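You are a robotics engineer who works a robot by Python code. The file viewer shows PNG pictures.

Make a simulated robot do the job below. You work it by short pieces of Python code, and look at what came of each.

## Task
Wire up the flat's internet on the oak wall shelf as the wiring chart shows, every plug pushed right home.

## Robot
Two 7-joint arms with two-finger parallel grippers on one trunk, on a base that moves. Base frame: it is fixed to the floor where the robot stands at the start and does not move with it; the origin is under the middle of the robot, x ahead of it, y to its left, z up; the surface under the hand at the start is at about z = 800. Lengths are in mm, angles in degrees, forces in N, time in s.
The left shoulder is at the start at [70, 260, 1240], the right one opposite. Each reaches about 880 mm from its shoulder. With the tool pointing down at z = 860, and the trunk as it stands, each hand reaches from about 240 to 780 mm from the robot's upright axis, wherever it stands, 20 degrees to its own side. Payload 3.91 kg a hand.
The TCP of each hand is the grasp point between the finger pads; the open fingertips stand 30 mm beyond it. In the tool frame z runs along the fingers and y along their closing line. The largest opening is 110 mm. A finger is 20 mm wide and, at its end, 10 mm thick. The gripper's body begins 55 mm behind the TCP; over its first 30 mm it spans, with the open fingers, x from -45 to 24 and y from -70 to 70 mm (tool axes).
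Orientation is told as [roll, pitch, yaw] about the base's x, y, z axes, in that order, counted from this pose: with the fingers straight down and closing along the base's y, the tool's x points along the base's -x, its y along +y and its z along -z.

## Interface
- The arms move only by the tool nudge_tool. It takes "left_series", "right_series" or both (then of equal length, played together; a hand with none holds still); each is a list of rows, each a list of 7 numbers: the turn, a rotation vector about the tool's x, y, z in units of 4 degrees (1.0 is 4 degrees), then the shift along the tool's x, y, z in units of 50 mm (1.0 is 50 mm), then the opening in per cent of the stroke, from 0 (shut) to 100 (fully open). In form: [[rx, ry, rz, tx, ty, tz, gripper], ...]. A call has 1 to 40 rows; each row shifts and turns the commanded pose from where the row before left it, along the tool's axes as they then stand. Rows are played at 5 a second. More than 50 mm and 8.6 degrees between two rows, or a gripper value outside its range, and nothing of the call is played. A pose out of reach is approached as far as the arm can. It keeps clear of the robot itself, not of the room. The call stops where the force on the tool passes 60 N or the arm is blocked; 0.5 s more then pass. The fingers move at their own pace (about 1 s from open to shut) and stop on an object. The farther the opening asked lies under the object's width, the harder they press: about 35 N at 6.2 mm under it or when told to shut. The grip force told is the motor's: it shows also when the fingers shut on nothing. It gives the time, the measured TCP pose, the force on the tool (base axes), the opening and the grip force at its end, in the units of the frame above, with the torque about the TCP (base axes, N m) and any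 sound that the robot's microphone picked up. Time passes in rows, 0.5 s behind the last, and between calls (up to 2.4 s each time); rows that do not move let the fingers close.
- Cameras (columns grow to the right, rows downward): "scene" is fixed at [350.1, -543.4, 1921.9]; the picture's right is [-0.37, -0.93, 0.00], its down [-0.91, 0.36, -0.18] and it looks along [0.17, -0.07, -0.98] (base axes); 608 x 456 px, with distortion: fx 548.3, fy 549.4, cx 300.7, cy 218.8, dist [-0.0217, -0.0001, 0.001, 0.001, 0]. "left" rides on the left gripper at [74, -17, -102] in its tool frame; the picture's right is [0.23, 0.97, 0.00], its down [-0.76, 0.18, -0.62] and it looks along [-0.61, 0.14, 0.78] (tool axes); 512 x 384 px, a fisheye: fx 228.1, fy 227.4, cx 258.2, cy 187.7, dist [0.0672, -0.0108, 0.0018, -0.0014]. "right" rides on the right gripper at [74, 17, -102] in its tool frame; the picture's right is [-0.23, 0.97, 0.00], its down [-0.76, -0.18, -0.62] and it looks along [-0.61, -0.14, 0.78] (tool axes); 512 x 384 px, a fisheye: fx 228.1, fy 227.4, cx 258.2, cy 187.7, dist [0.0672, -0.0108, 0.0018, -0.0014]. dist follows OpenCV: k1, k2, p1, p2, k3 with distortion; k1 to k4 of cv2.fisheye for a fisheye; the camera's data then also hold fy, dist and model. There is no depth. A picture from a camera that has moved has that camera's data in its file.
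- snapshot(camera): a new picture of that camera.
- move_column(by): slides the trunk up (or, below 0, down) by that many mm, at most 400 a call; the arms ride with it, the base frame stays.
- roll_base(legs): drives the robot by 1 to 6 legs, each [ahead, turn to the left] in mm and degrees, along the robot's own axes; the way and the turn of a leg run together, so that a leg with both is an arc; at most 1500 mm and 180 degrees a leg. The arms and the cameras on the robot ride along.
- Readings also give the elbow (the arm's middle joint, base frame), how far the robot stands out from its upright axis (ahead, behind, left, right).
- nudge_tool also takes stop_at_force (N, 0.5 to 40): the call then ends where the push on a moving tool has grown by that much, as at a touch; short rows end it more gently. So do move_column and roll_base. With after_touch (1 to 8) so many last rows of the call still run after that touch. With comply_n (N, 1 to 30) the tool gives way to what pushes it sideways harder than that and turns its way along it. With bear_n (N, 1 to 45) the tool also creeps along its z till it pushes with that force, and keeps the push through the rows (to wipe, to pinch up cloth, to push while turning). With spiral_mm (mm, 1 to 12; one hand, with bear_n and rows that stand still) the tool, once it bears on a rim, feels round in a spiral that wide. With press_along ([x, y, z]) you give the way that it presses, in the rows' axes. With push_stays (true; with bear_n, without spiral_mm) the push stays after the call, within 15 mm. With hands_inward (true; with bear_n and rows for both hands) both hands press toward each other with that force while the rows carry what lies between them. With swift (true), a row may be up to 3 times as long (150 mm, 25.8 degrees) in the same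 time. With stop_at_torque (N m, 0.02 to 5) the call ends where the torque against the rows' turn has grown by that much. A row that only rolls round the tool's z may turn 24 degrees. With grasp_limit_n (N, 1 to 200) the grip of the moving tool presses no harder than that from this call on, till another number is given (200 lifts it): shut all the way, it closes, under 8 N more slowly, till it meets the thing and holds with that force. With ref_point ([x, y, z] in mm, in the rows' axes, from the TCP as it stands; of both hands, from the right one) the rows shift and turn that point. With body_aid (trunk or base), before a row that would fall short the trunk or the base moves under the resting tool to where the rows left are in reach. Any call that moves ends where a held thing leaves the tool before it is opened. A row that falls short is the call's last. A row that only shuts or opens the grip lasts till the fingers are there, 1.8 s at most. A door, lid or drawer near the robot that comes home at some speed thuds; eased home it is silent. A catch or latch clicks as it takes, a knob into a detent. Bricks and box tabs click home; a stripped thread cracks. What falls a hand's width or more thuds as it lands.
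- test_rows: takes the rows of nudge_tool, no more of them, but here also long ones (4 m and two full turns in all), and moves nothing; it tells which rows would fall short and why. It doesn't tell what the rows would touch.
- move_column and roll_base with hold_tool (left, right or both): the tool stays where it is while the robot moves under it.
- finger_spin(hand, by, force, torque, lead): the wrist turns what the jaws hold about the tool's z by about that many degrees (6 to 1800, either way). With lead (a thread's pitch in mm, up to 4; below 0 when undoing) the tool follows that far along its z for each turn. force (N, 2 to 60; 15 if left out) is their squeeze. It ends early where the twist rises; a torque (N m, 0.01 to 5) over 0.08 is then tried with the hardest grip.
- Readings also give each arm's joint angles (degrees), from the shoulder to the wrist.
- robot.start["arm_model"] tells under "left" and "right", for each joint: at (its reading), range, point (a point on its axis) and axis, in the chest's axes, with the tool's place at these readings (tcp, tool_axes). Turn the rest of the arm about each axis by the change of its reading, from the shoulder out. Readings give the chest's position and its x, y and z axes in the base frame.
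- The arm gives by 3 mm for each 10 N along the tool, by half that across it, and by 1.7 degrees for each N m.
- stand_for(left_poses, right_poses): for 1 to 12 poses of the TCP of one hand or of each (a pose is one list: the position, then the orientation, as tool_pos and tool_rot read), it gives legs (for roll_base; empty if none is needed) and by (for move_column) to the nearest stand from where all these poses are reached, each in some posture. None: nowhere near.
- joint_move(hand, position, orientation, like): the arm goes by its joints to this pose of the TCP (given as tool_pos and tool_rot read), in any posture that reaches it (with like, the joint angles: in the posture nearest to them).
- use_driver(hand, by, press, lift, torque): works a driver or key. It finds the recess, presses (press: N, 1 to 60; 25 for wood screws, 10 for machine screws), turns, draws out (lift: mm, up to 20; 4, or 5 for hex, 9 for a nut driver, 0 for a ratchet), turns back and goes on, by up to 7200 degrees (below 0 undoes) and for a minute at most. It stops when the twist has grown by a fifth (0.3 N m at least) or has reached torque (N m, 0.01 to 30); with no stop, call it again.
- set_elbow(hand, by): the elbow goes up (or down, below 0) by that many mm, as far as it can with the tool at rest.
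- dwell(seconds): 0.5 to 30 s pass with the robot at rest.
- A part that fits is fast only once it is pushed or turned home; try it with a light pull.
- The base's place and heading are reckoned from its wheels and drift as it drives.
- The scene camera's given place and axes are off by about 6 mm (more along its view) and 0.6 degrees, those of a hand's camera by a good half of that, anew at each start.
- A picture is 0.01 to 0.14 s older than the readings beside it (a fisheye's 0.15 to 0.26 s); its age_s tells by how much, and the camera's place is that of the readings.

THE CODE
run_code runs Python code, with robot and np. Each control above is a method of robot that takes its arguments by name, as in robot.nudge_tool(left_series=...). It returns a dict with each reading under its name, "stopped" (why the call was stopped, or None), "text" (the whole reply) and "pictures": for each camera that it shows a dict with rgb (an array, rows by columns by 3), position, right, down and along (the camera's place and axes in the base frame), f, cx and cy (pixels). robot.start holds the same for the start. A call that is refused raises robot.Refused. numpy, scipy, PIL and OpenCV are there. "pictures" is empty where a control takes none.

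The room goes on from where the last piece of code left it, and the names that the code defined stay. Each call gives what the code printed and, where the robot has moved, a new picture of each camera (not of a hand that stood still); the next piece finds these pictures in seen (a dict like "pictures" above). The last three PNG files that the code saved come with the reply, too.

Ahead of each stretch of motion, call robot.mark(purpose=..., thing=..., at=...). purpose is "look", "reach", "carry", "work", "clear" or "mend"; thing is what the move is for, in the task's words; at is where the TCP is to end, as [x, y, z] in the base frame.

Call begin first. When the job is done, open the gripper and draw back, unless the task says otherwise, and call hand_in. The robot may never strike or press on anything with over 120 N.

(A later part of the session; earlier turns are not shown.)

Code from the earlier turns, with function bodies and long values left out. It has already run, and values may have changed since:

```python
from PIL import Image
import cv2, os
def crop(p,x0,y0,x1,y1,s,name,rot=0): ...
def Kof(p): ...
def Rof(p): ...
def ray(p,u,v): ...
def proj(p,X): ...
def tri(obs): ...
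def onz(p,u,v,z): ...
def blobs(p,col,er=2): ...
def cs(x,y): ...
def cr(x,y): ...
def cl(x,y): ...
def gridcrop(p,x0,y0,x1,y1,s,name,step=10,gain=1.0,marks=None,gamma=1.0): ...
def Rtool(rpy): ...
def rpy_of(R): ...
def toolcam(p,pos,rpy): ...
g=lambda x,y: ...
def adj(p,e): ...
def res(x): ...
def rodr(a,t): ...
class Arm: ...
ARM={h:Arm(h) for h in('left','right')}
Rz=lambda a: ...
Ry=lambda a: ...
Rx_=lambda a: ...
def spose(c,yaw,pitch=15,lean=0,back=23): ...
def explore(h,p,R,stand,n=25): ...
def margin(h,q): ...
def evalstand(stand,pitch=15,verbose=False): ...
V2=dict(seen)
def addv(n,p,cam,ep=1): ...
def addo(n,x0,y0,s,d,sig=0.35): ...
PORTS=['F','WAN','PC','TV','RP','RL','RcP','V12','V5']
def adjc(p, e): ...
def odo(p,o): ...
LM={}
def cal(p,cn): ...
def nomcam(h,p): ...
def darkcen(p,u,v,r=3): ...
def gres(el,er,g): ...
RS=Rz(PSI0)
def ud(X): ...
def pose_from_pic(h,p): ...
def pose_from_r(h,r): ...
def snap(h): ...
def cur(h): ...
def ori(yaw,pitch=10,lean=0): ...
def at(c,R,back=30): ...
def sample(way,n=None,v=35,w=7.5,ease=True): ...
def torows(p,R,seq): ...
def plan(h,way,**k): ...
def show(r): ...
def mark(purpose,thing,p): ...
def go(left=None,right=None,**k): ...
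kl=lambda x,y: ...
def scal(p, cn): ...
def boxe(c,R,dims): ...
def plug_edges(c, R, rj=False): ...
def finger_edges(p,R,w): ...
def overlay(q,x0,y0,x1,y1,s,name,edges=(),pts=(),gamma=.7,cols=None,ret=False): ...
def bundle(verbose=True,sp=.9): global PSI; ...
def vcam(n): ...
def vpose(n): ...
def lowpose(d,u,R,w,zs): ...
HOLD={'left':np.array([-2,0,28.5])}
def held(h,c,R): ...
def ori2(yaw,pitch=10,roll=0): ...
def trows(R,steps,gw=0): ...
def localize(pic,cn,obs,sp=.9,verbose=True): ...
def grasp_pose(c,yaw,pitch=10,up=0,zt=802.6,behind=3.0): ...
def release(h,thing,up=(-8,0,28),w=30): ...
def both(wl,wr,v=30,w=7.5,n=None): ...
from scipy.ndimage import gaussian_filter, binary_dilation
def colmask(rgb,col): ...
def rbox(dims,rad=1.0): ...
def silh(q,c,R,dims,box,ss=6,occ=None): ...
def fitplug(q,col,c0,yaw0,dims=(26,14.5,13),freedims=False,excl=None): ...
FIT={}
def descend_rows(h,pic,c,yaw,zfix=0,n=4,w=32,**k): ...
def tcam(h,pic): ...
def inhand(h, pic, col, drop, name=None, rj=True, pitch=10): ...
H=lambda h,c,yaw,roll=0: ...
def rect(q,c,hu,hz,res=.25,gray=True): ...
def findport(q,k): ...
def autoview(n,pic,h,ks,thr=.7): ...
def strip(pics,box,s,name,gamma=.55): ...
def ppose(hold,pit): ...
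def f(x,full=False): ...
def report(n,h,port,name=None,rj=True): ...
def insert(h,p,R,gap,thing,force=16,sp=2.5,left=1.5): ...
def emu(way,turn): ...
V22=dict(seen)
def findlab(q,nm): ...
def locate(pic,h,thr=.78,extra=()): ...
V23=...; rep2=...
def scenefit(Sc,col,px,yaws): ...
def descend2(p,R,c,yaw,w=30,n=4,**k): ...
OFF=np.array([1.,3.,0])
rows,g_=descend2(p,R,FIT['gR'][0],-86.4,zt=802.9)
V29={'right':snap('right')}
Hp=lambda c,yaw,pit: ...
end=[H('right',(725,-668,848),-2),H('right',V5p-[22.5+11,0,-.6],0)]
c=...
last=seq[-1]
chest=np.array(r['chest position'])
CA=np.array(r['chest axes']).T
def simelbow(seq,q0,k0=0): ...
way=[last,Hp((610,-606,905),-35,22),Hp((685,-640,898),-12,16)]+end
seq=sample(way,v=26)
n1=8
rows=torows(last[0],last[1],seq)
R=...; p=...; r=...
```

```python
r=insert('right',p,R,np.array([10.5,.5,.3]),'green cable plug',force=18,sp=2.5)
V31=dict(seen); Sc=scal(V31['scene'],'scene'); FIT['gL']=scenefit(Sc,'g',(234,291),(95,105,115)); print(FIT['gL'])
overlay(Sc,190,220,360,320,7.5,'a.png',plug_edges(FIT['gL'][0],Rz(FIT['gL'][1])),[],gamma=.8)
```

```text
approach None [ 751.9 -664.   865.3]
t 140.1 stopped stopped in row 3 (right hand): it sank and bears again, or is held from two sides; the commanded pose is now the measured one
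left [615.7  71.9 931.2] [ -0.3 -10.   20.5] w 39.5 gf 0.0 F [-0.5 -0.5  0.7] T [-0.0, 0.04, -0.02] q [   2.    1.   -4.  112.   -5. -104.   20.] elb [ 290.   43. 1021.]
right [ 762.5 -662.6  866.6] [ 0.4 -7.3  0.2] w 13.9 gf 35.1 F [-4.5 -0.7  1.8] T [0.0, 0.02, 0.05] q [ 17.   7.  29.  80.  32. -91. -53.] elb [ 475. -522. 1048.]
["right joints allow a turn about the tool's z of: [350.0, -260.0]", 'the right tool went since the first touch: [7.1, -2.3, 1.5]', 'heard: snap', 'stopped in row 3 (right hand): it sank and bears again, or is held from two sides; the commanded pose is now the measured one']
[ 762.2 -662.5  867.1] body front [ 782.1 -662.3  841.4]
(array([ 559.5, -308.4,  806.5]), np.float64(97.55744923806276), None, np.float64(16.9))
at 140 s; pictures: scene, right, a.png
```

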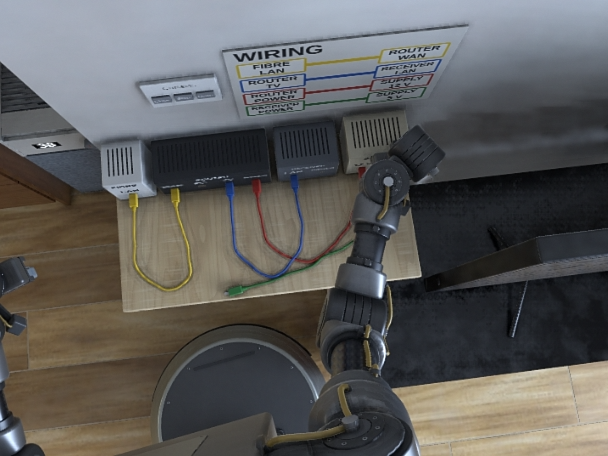

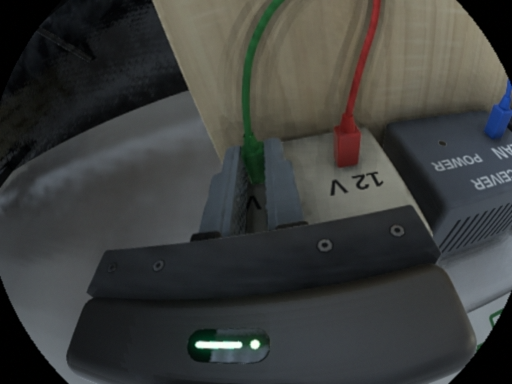

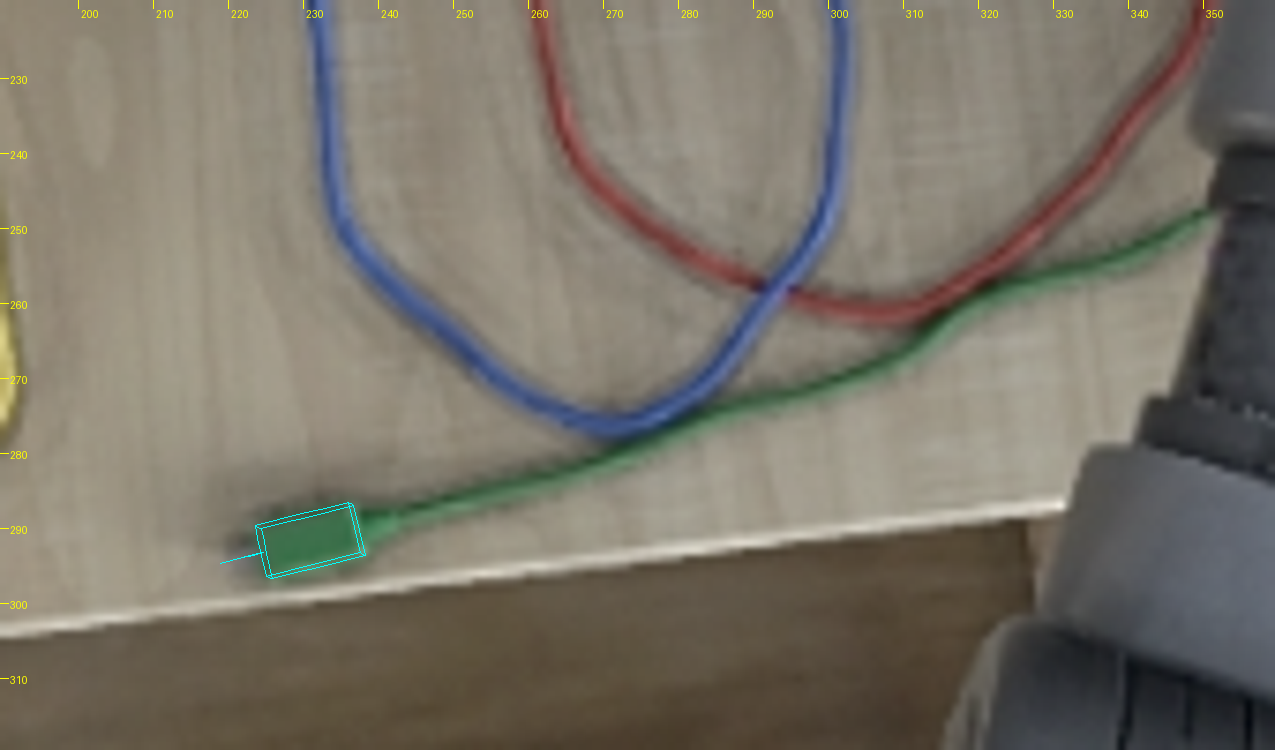

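```python
RcP=ud(LM['RcP']); OFF=np.array([.5,3.,0])
gr=grasp_pose(FIT['gL'][0]+OFF,97.5,up=28); g0=grasp_pose(FIT['gL'][0]+OFF,97.5)
p,R=cur('right')
reach=[(np.array([690,-560,910.]),ori2(22,10),32),(np.array([600,-390,895.]),ori2(72,10),32),(gr[0]+[5,-10,14],ori2(92,10),32),(*gr,32)]
carry=[Hp((565,-318,835),92,10),Hp((600,-380,885),62,14),Hp((660,-470,890),22,14),Hp((722,-520,850),2,10),H('right',RcP+OFF-[22.5+11,0,-.6],0)]
full=sample([(p,R,30),(p+[-8,0,28],R,30)]+reach+[(*g0,0)]+carry,n=40,ease=False)
t=robot.test_rows(right_series=torows(p,R,full))['text']; print(t)
if 'every row' in t:
    r=release('right','green cable plug',(-8,0,28))
    b,sb=plan('right',reach,v=38); mark('reach','green cable plug',gr[0]); r=go(right=b)
    V32={'right':snap('right')}; q,p,R=locate(V32['right'],'right')
    FIT['gL']=fitplug(q,'g',FIT['gL'][0],97.5); print(FIT['gL'])
    overlay(q,190,75,340,230,7,'a.png',plug_edges(FIT['gL'][0],Rz(FIT['gL'][1]))+finger_edges(p,R,33),[ud(LM[k]) for k in PORTS])
```

```text
every row is in reach
t 142.6 stopped None
left [616.1  72.6 931.7] [ -0.2 -10.   20.5] w 39.5 gf 0.0 F [-0.5 -0.  -0.2] T [0.0, 0.0, -0.01] q [   2.    1.   -4.  112.   -5. -104.   20.] elb [ 290.   40. 1023.]
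right [ 754.6 -662.1  894.1] [ 0.3 -7.4  0.2] w 29.6 gf 0.0 F [-0.4 -1.1 -0.4] T [-0.02, 0.0, 0.01] q [ 14.   8.  26.  86.  33. -97. -51.] elb [ 459. -531. 1046.]
["right joints allow a turn about the tool's z of: [260.0, -200.0]"]
t 146.6 stopped None
left [616.   72.7 931.7] [ -0.2 -10.   20.5] w 39.5 gf 0.0 F [-0.3  1.  -0.2] T [-0.01, 0.01, 0.03] q [   2.    1.   -4.  112.   -5. -104.   20.] elb [ 290.   40. 1023.]
right [ 562.4 -316.6  861.7] [  0.3 -10.2  97.3] w 31.8 gf 0.0 F [ 0.1 -0.2  0.4] T [0.01, 0.01, 0.01] q [-13.  -7. -11. 111.   5. -98. -84.] elb [ 272. -441. 1028.]
["right joints allow a turn about the tool's z of: [290.0, -30.0]"]
located [ 562.5 -319.7  862.4] reading-map [-0.1  3.3 -0.2] {'PC': [0.2, -0.1], 'WANt': [-0.3, -0.0], 'PCt': [0.1, 0.0], 'TVt': [-0.1, 0.1]}
(array([ 561.3, -319.9,  806.5]), np.float64(99.16190082753826), None, np.float64(5.3))
at 147 s; pictures: scene, right, a.png
```

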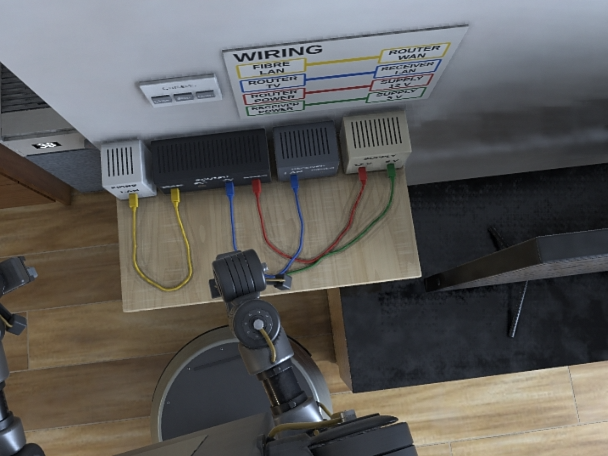

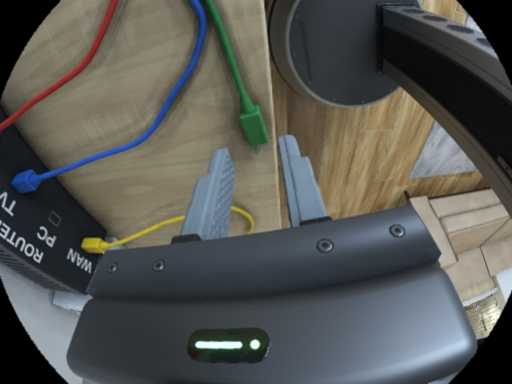

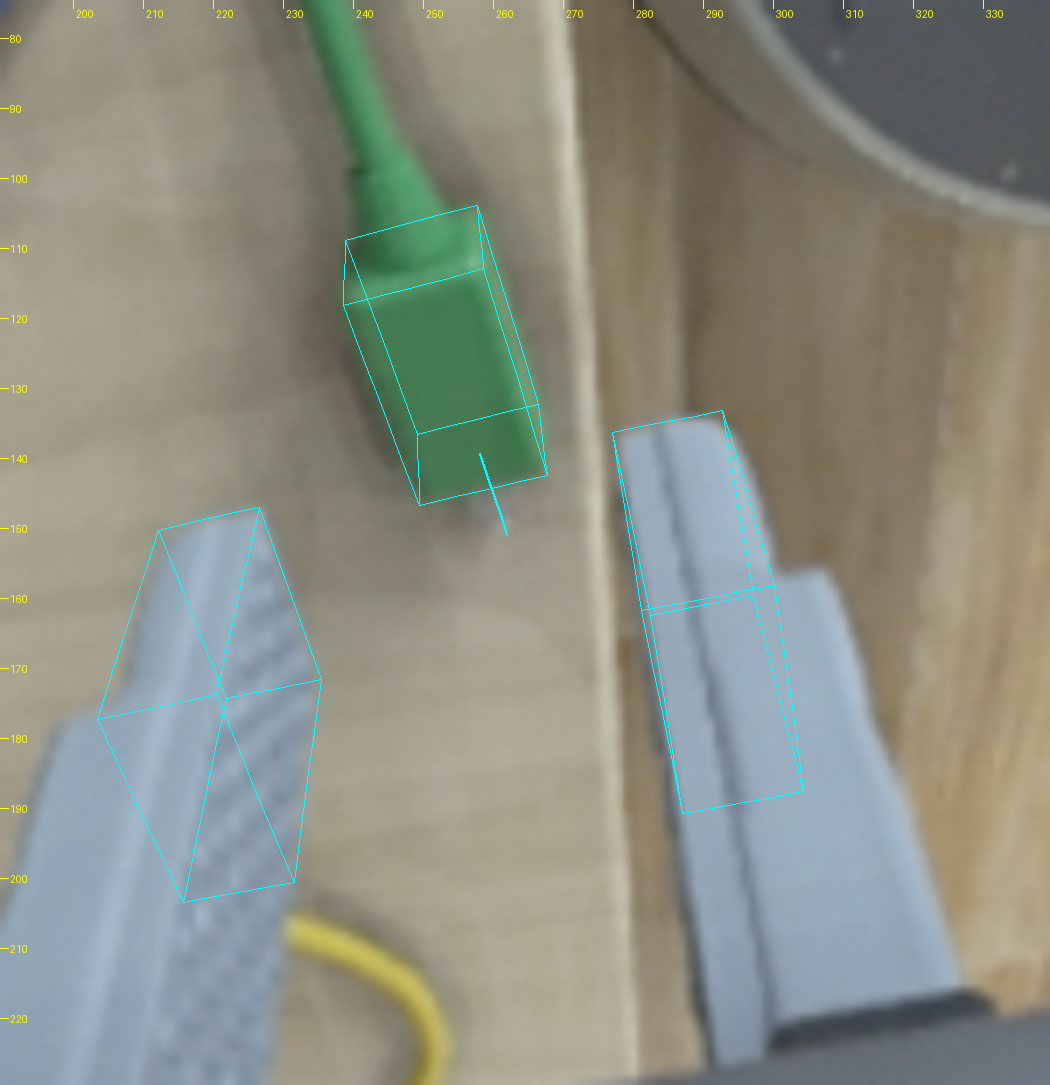

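```python
OFF=np.array([0,3.2,0])
rows,g_=descend2(p,R,FIT['gL'][0],99,zt=802.9,n=5)
mark('reach','green cable plug',g_[0]+OFF); r=go(right=rows)
V33={'right':snap('right')}; z=(pose_from_r('right',r)[0][2]+pose_from_pic('right',V33['right'])[0][2]+832.3)/3
HOLD['right']=inhand('right',V33['right'],'g',z-806.5,'a.png',rj=False)+[-.4,0,0]
carry=[Hp((567,-330,835),93,10),Hp((600,-390,885),62,14),Hp((660,-475,890),22,14),Hp((722,-521,850),2,10),H('right',RcP-[22.5+12,0,-.6],0)]
seq=sample([(*g_,0)]+carry,v=28); rows=torows(*g_,seq); t=robot.test_rows(right_series=rows)['text']; print(len(rows),t)
if 12<r['right_gripper_width']<16 and 'every row' in t:
    mark('carry','green cable plug',seq[-1][0]+OFF); r=go(right=rows)
    V34={'right':snap('right')}; q,p,R=locate(V34['right'],'right'); gap=rep2(q,p,R,'right','RcP','b.png',rj=False)
    strip([V33['right'],V34['right']],(228,105,283,200),9,'c.png')
```

```text
t 148.5 stopped None
left [615.9  72.7 931.7] [ -0.2 -10.   20.5] w 39.5 gf 0.1 F [-0.3  0.  -0.2] T [-0.05, 0.02, -0.02] q [   2.    1.   -4.  112.   -5. -104.   20.] elb [ 290.   40. 1023.]
right [ 562.1 -324.9  831.4] [ 0.  -9.7 98.9] w 14.0 gf 34.6 F [-0.2 -0.2  0.8] T [0.03, 0.04, 0.0] q [-13.  -8.  -9. 106.   4. -93. -87.] elb [ 266. -439. 1028.]
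["right joints allow a turn about the tool's z of: [310.0, -30.0]"]
right front edge 19.6 ahead of TCP; hold [-1.9  0.  26.1]
20 every row is in reach
t 153.0 stopped None
left [616.1  72.6 931.7] [ -0.2 -10.   20.5] w 39.5 gf 0.0 F [-0.1 -0.  -0.1] T [0.02, 0.02, -0.01] q [   2.    1.   -4.  112.   -5. -104.   20.] elb [ 292.   43. 1024.]
right [ 742.1 -519.6  863.2] [ -0.2 -10.4  -0. ] w 14.0 gf 34.9 F [-0.5 -0.5 -0.2] T [-0.02, -0.02, -0.01] q [  7.   1.   9.  93.  30. -90. -30.] elb [ 408. -485. 1027.]
["right joints allow a turn about the tool's z of: [250.0, -240.0]"]
located [ 740.6 -523.   862.5] reading-map [0.8 3.4 0.2] {'TVt': [-0.4, 0.3], 'RPt': [0.3, 0.0], 'RLt': [0.1, -0.2], 'V12t': [-0.1, 0.0], 'V5t': [-0.1, -0.1]}
tip [ 770.1 -523.1  837.5] port [ 782.1 -523.6  838.9] gap [12.  -0.5  1.4] plug rpy [-0.1 -0.4 -0.1]
at 153 s; pictures: scene, right, a.png, b.png, c.png
```

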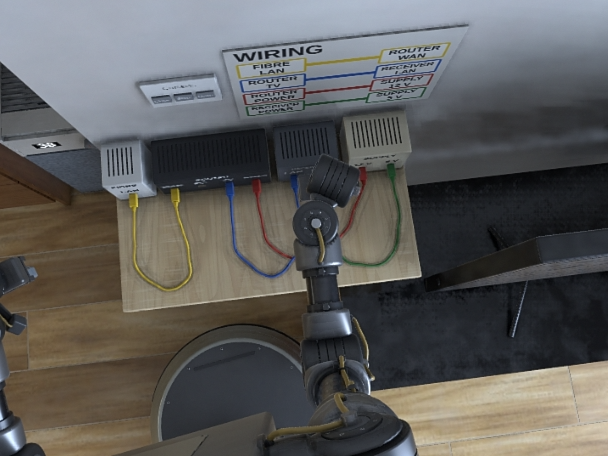

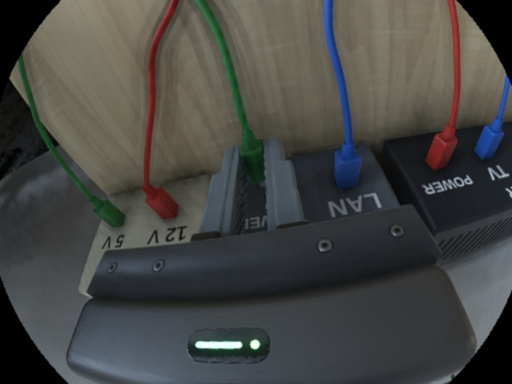

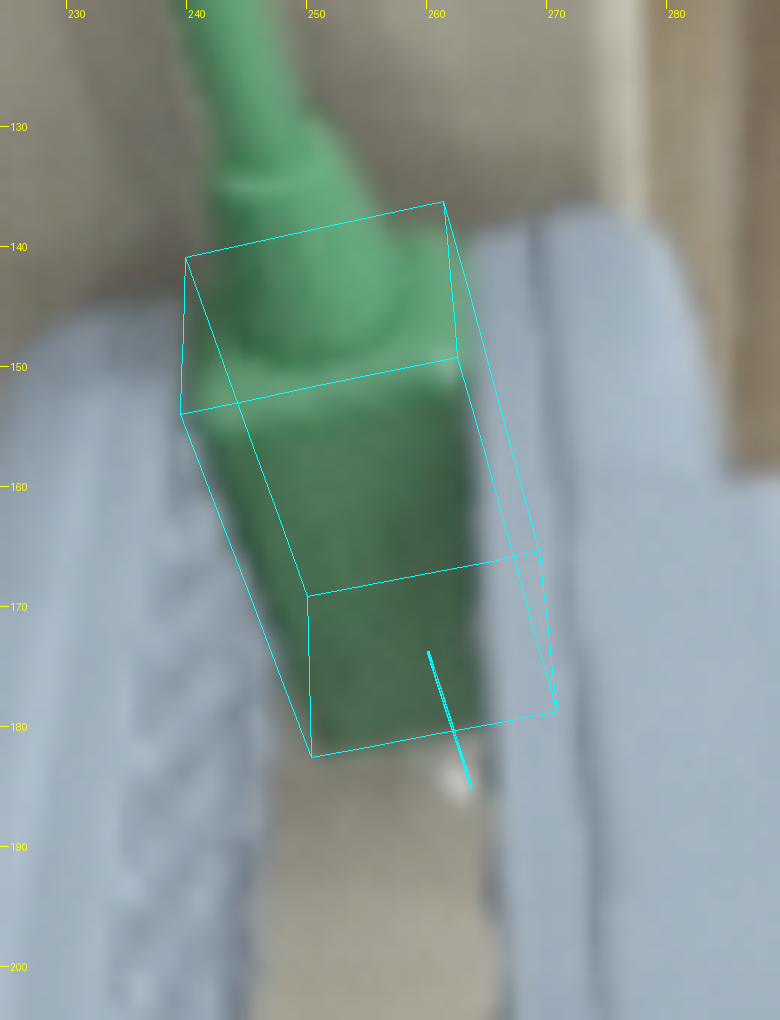

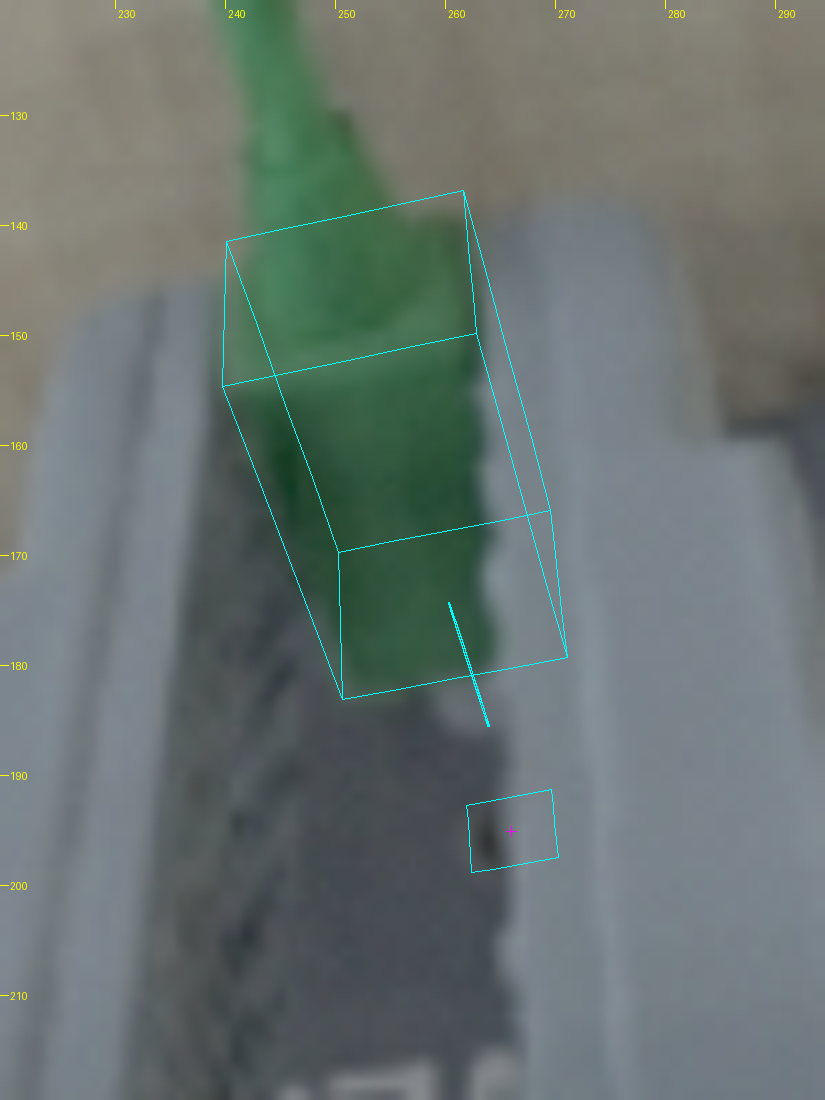

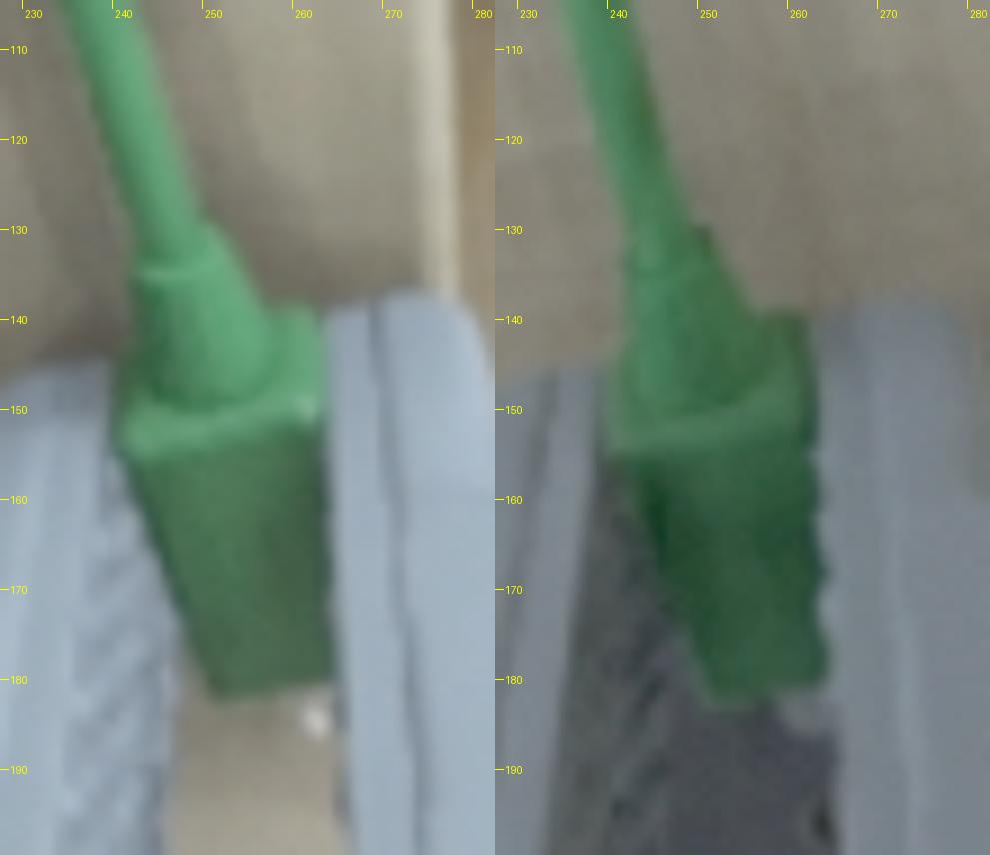

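```python
r=insert('right',p,R,np.array([11,0,2.4]),'green cable plug',force=18,sp=2.5)
V35=dict(seen); q,p,R=locate(V35['right'],'right')
def seated(k,gap=0): return plug_edges(ud(LM[k])-[13+gap,0,0],Rx_(-12) if k=='RP' else np.eye(3),False)[:12]
E=sum([seated(k) for k in('F','WAN','TV','RP','RL','RcP','V12','V5')],[])
overlay(q,80,120,290,240,6.3,'a.png',E,[],gamma=.6); overlay(q,310,95,512,200,6.5,'b.png',E,[],gamma=.6)
```

```text
approach None [ 750.9 -519.5  865.3]
t 157.6 stopped stopped in row 3 (right hand): it sank and bears again, or is held from two sides; the commanded pose is now the measured one
left [615.8  72.6 931.9] [ -0.2 -10.   20.5] w 39.5 gf 0.1 F [-0.5  0.2  1. ] T [-0.02, 0.01, 0.01] q [   2.    1.   -4.  112.   -5. -104.   20.] elb [ 292.   43. 1024.]
right [ 762.3 -518.9  865.9] [-1.  -6.9  0.5] w 14.0 gf 35.2 F [-4.5 -1.3  0.9] T [-0.01, 0.02, 0.0] q [ 11.   4.   5.  88.  30. -93. -27.] elb [ 438. -493. 1033.]
["right joints allow a turn about the tool's z of: [250.0, -240.0]", 'the right tool went since the first touch: [7.7, -1.8, 1.3]', 'heard: snap', 'stopped in row 3 (right hand): it sank and bears again, or is held from two sides; the commanded pose is now the measured one']
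[ 763.8 -518.6  866.2] body front [ 782.2 -519.1  840.6]
located [ 740.6 -523.   862.5] reading-map [0.8 3.4 0.2] {'TVt': [-0.4, 0.3], 'RPt': [0.3, 0.0], 'RLt': [0.1, -0.2], 'V12t': [-0.1, 0.0], 'V5t': [-0.1, -0.1]}
at 158 s; pictures: scene, right, a.png, b.png
```

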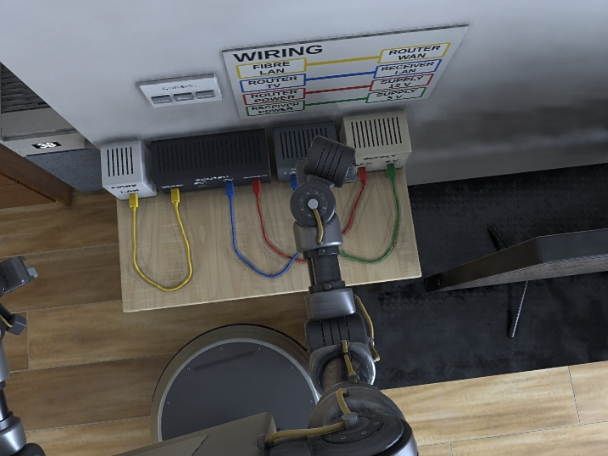

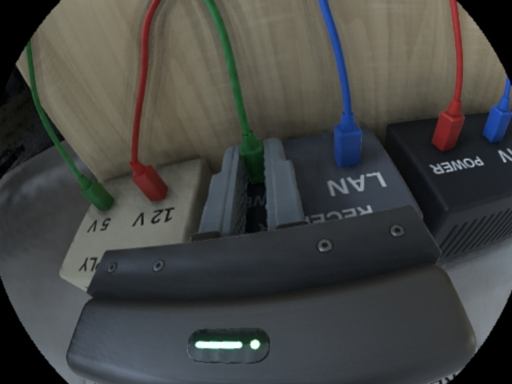

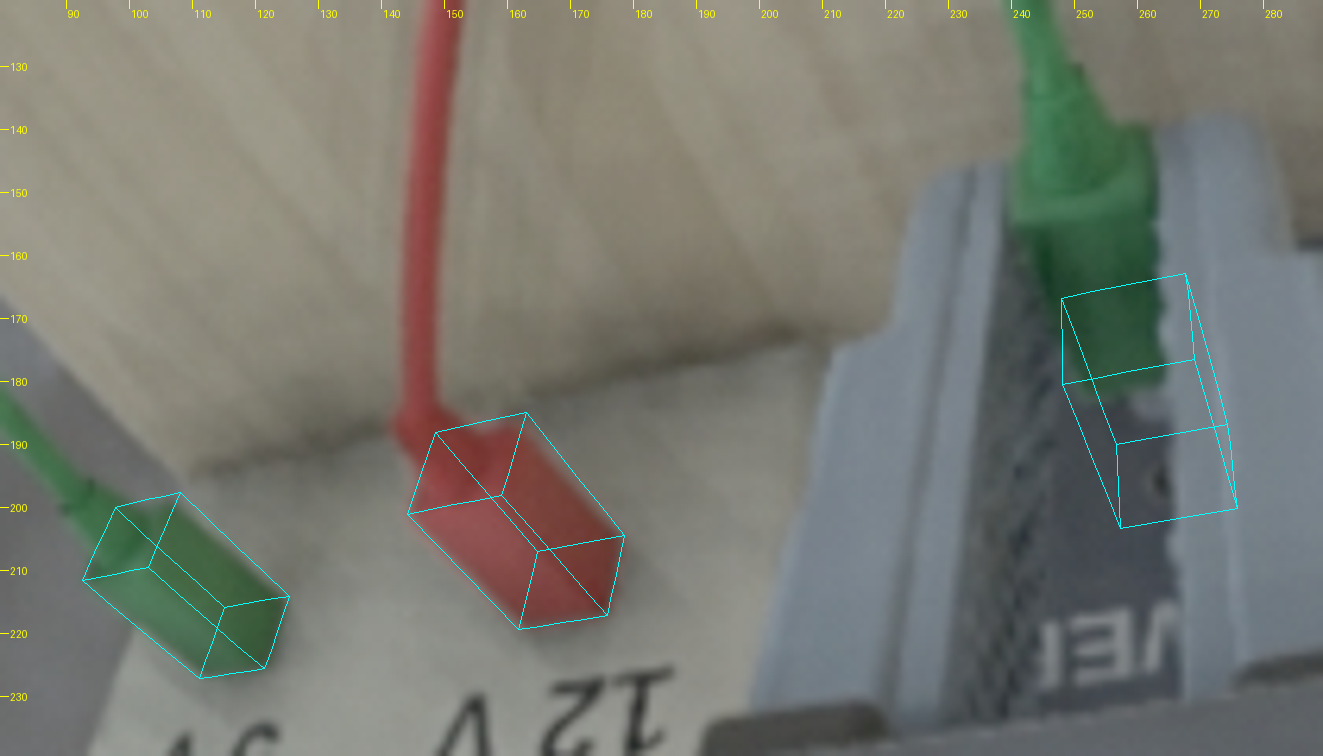

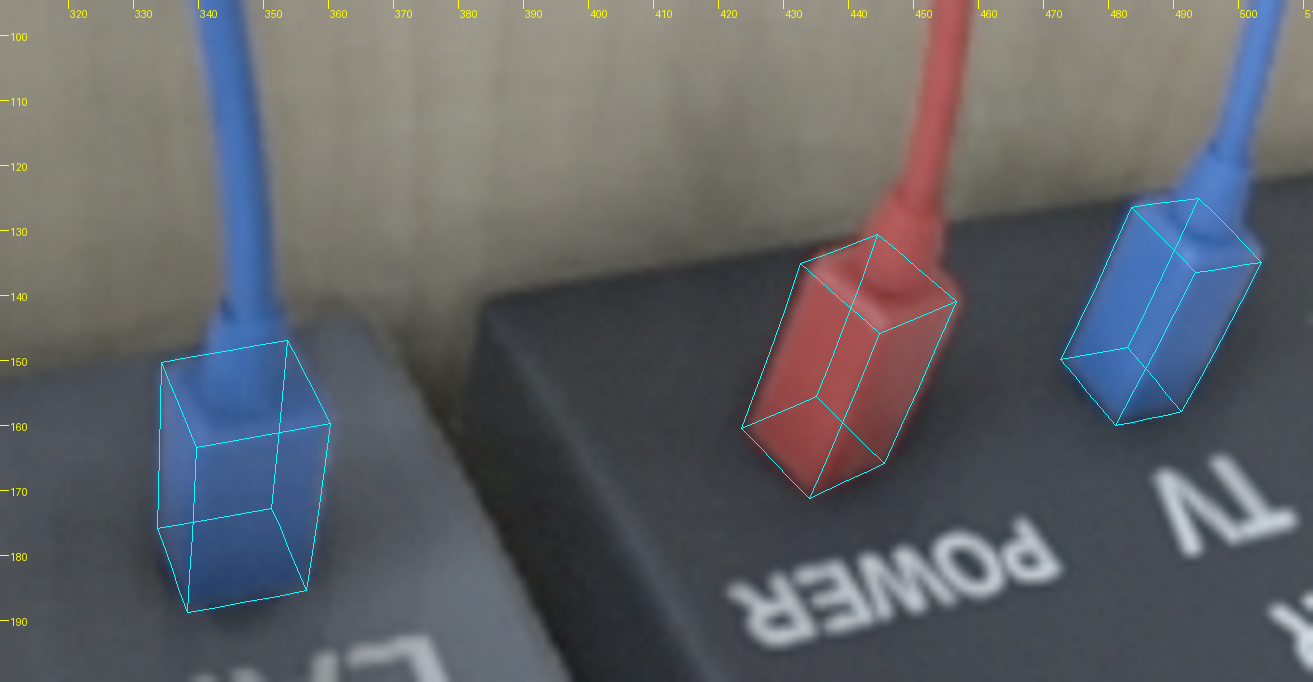

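```python
p,R=cur('right')
seq=[(p,R,30)]*2+sample([(p,R,30),(p+[-8,0,28],R,30),(np.array([690,-490,935.]),ori2(5,14),70),(np.array([610,-440,950.]),ori2(8,22),110)],v=32)
rows=torows(p,R,seq); t=robot.test_rows(right_series=rows)['text']; print(t)
if 'every row' in t:
    mark('clear','green cable plug',seq[-1][0]); r=go(right=rows)
    V36={'right':snap('right'),'scene':snap('scene'),'left':snap('left')}; q,p,R=locate(V36['right'],'right')
    overlay(q,80,130,260,240,7.5,'a.png',E,[],gamma=.6); overlay(q,250,100,450,220,6.8,'b.png',E,[],gamma=.6)
    overlay(scal(V36['scene'],'scene'),95,105,430,320,4.1,'c.png',[],[],gamma=.8)
```

```text
every row is in reach
t 161.7 stopped None
left [616.   72.7 931.7] [ -0.3 -10.   20.5] w 39.5 gf 0.1 F [-0.5  0.1  0.3] T [-0.03, 0.01, 0.0] q [   2.    1.   -4.  112.   -5. -104.   20.] elb [ 292.   43. 1024.]
right [ 610.  -441.4  947.8] [ -0.  -22.    8.2] w 109.7 gf 0.1 F [-0.7  0.1 -0.6] T [0.01, 0.02, 0.02] q [-17.   9.  -9. 131.  12. -91.   1.] elb [ 260. -551. 1033.]
["right joints allow a turn about the tool's z of: [170.0, -170.0]"]
located [ 610.3 -444.6  948.6] reading-map [ 0.8  4.4 -0.9] {'TVt': [-0.0, 0.2], 'RPt': [0.4, -0.2], 'RLt': [-0.0, -0.1], 'RcPt': [-0.1, -0.2], 'V5t': [-0.3, 0.1], 'Ft': [-0.1, 0.3]}
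at 162 s; pictures: scene, right, a.png, b.png, c.png
```

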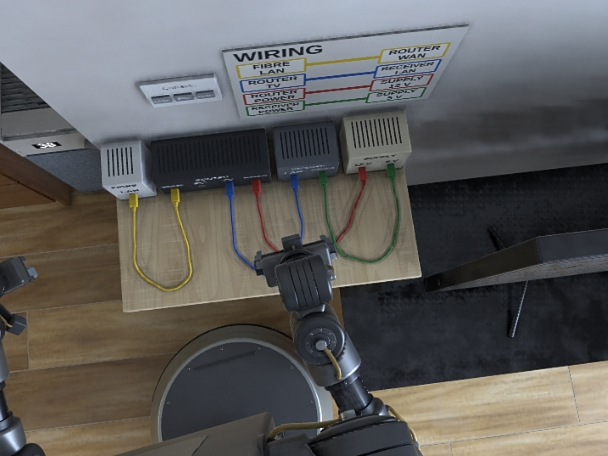

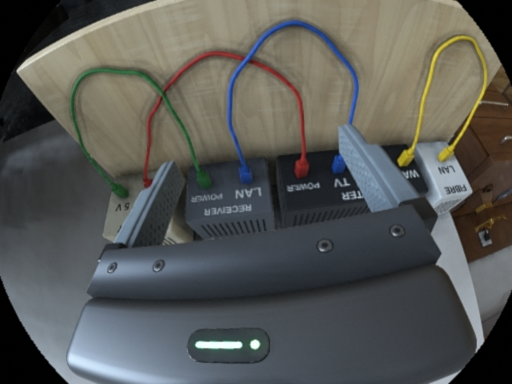

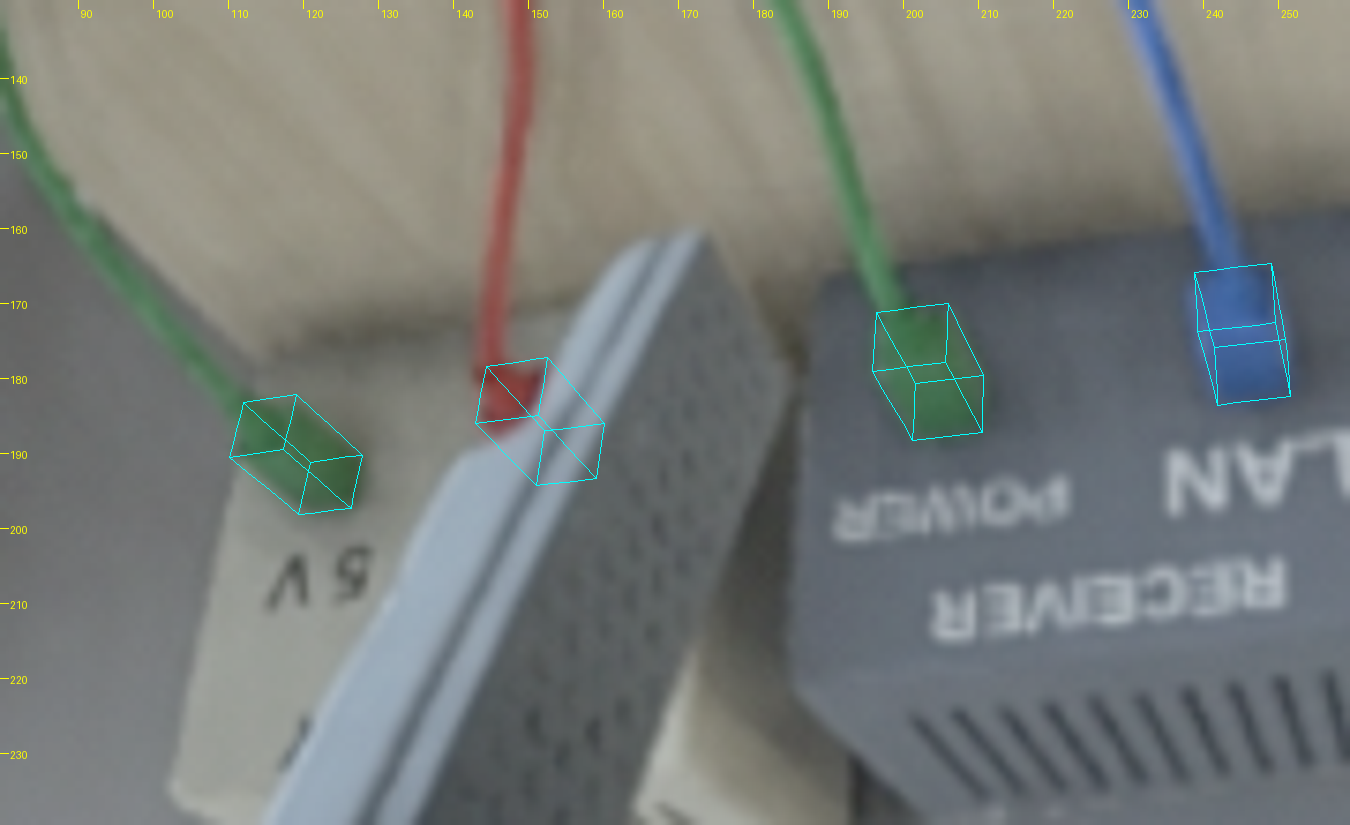

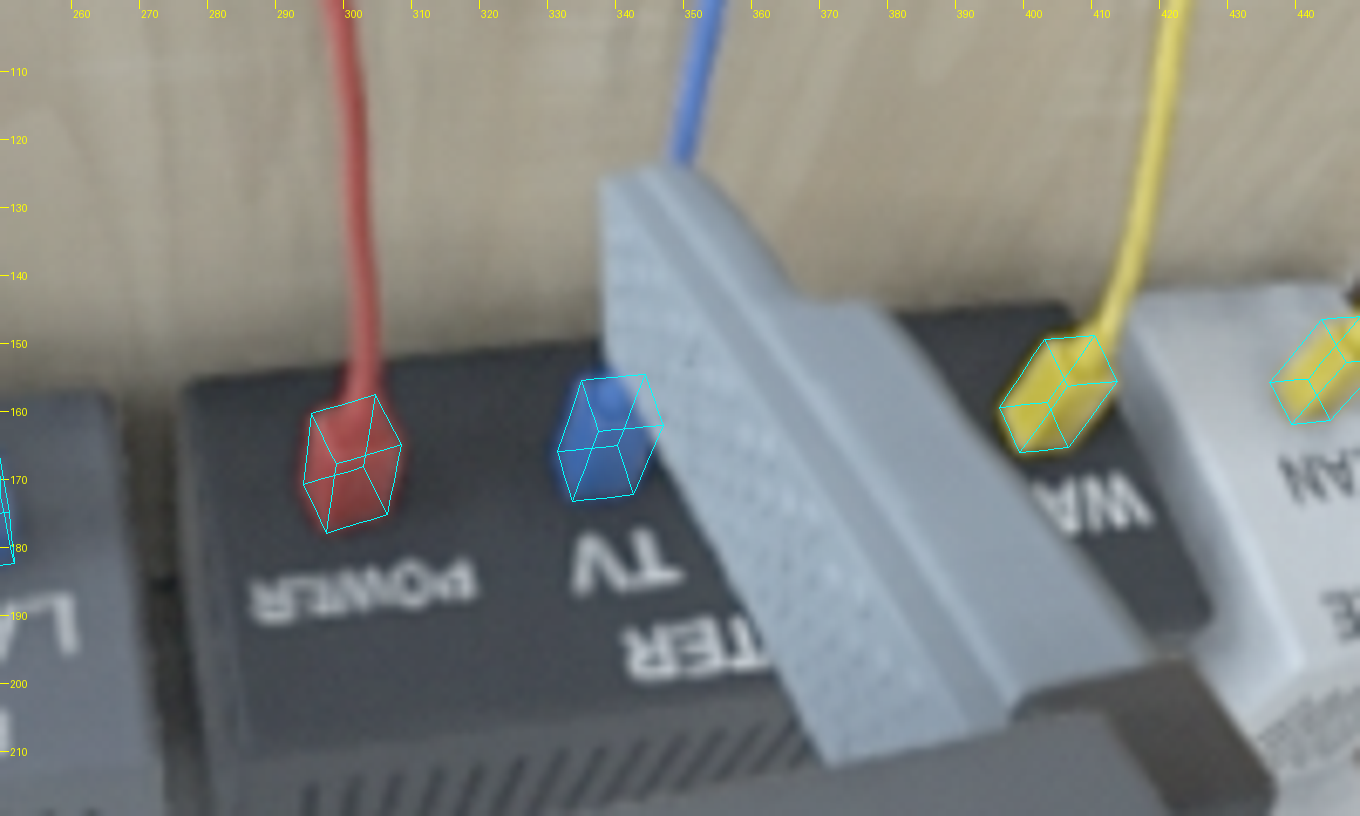

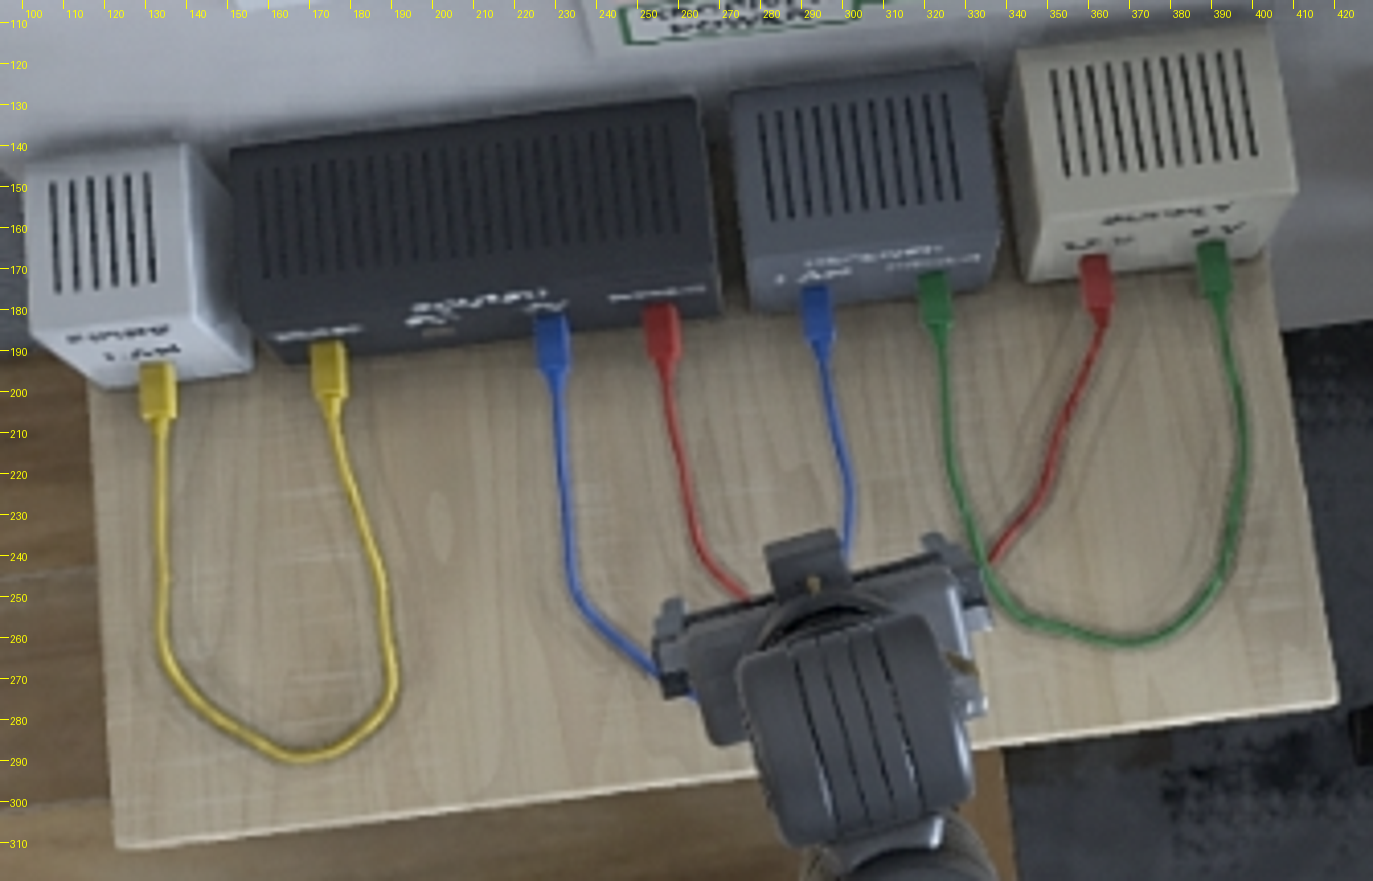

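```python
Sc=scal(V36['scene'],'scene')
for k,col in dict(F='y',WAN='y',TV='b',RP='r',RL='b',RcP='g',V12='r',V5='g').items():
    c0=ud(LM[k])-[13,0,0]; f=fitplug(Sc,col,c0,0); print(k,'gap',round(c0[0]-f[0][0],1),'side',round(f[0][1]-c0[1],1),'yaw',round(f[1],1))
d=np.abs(gaussian_filter(V36['scene']['rgb'].astype(float),(1,1,0))-gaussian_filter(V2['scene']['rgb'].astype(float),(1,1,0))).max(2)
Image.fromarray(np.clip(d*5,0,255).astype(np.uint8)).resize((1216,912)).save('a.png')
```

```text
F gap 3.9 side 0.4 yaw -3.2
WAN gap 3.3 side 0.5 yaw -0.5
TV gap -0.0 side 0.8 yaw -0.4
RP gap 1.9 side 1.0 yaw -2.0
RL gap 0.6 side 1.3 yaw 0.5
RcP gap 0.9 side 1.6 yaw 0.1
V12 gap 2.4 side 2.0 yaw -0.4
V5 gap 1.7 side 1.7 yaw 0.0
at 162 s; pictures: a.png
```

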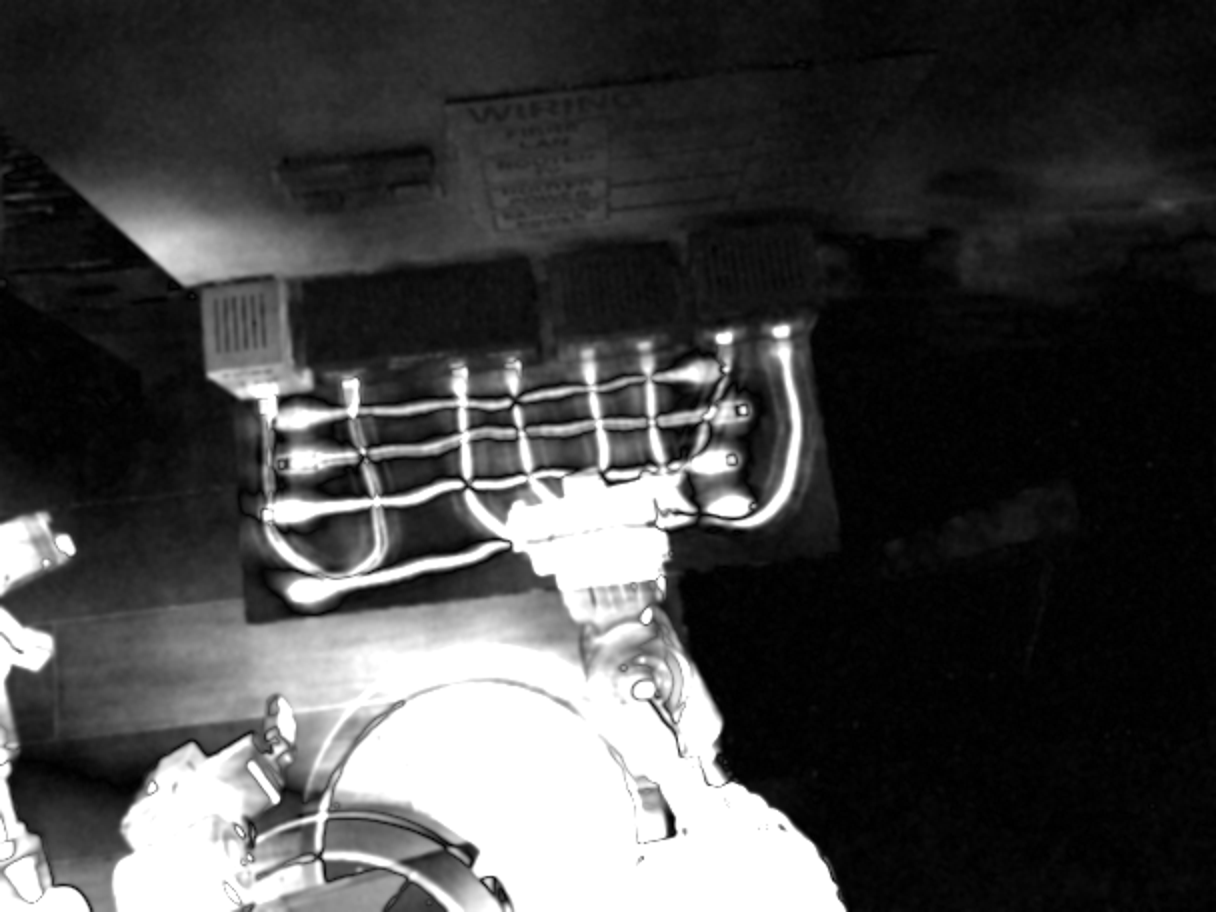

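```python
OFF=np.array([-.5,2.4,0])
def chk(pic,h,ks,name,s=14):
    q,p,R=locate(pic,h,thr=.7); ims=[]
    for k in ks:
        c0=ud(LM[k])-[13,0,0]; u,v=proj(q,c0)[0]
        ims.append(overlay(q,u-24,v-30,u+24,v+26,s,'tmp.png',seated(k),[],gamma=.7))
        col={'F':'y','WAN':'y','TV':'b','RL':'b','RP':'r'}[k]; f=fitplug(q,col,c0,0); print('  ',k,'gap',round(c0[0]-f[0][0],1),'side',round(f[0][1]-c0[1],1),'yaw',round(f[1],1))
    return ims
def row(ims,name):
    o=Image.new('RGB',(sum(i.width for i in ims),max(i.height for i in ims))); x=0
    for i in ims: o.paste(i,(x,0)); x+=i.width
    o.save(name)
i1=chk(V23['right'],'right',['F'],'',10)+chk(V22['right'],'right',['F'],'',10)+chk(V36['right'],'right',['F'],'',10)
i2=chk(V32['right'],'right',['WAN','TV'],'',10)+chk(V36['right'],'right',['WAN'],'',10)
os.remove('tmp.png'); row(i1,'a.png'); row(i2,'b.png')
E2=sum([seated(k) for k in('F','WAN','TV','RP')],[]); overlay(Sc,115,170,270,220,9,'c.png',E2,[],gamma=.8)
```

```text
located [ 732.  -216.7  865.6] reading-map [2.8 2.2 0. ] {'F': [1.4, -3.1], 'TVt': [-0.2, 0.0], 'RPt': [0.0, -0.1], 'Ft': [-0.7, 1.2]}
   F gap 1.7 side -0.0 yaw 0.7
located [ 681.1 -242.8  918.4] reading-map [-1.8  3.  -0.6] {'RL': [-2.2, 1.0], 'RcP': [0.1, -0.1], 'V12': [0.0, -0.1], 'V5': [-0.2, -0.1], 'PCt': [0.1, 0.1], 'RPt': [0.3, -0.1], 'RLt': [0.2, -0.2], 'RcPt': [0.1, -0.3], 'V12t': [0.0, 0.0], 'V5t': [0.0, -0.0], 'Ft': [-0.1, 0.2]}
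   F gap 1.6 side -0.4 yaw 1.2
located [ 610.5 -444.4  948.6] reading-map [ 0.7  4.2 -0.9] {'WANt': [-0.0, 0.0], 'TVt': [0.0, 0.2], 'RPt': [0.3, -0.2], 'RLt': [-0.0, -0.1], 'RcPt': [-0.3, -0.2], 'V5t': [-0.3, 0.1], 'Ft': [-0.0, 0.3]}
   F gap 6.8 side 1.1 yaw -9.4
located [ 563.2 -319.4  862.2] reading-map [-0.8  3.  -0.1] {'PC': [0.2, -0.1], 'WANt': [-0.1, -0.0], 'PCt': [0.2, -0.1], 'TVt': [-0.3, 0.1]}
   WAN gap 0.7 side -1.3 yaw -4.3
   TV gap 3.3 side -1.9 yaw -6.2
located [ 610.5 -444.4  948.6] reading-map [ 0.7  4.2 -0.9] {'WANt': [-0.0, 0.0], 'TVt': [0.0, 0.2], 'RPt': [0.3, -0.2], 'RLt': [-0.0, -0.1], 'RcPt': [-0.3, -0.2], 'V5t': [-0.3, 0.1], 'Ft': [-0.0, 0.3]}
   WAN gap 1.6 side -2.6 yaw -4.6
at 162 s; pictures: a.png, b.png, c.png
```

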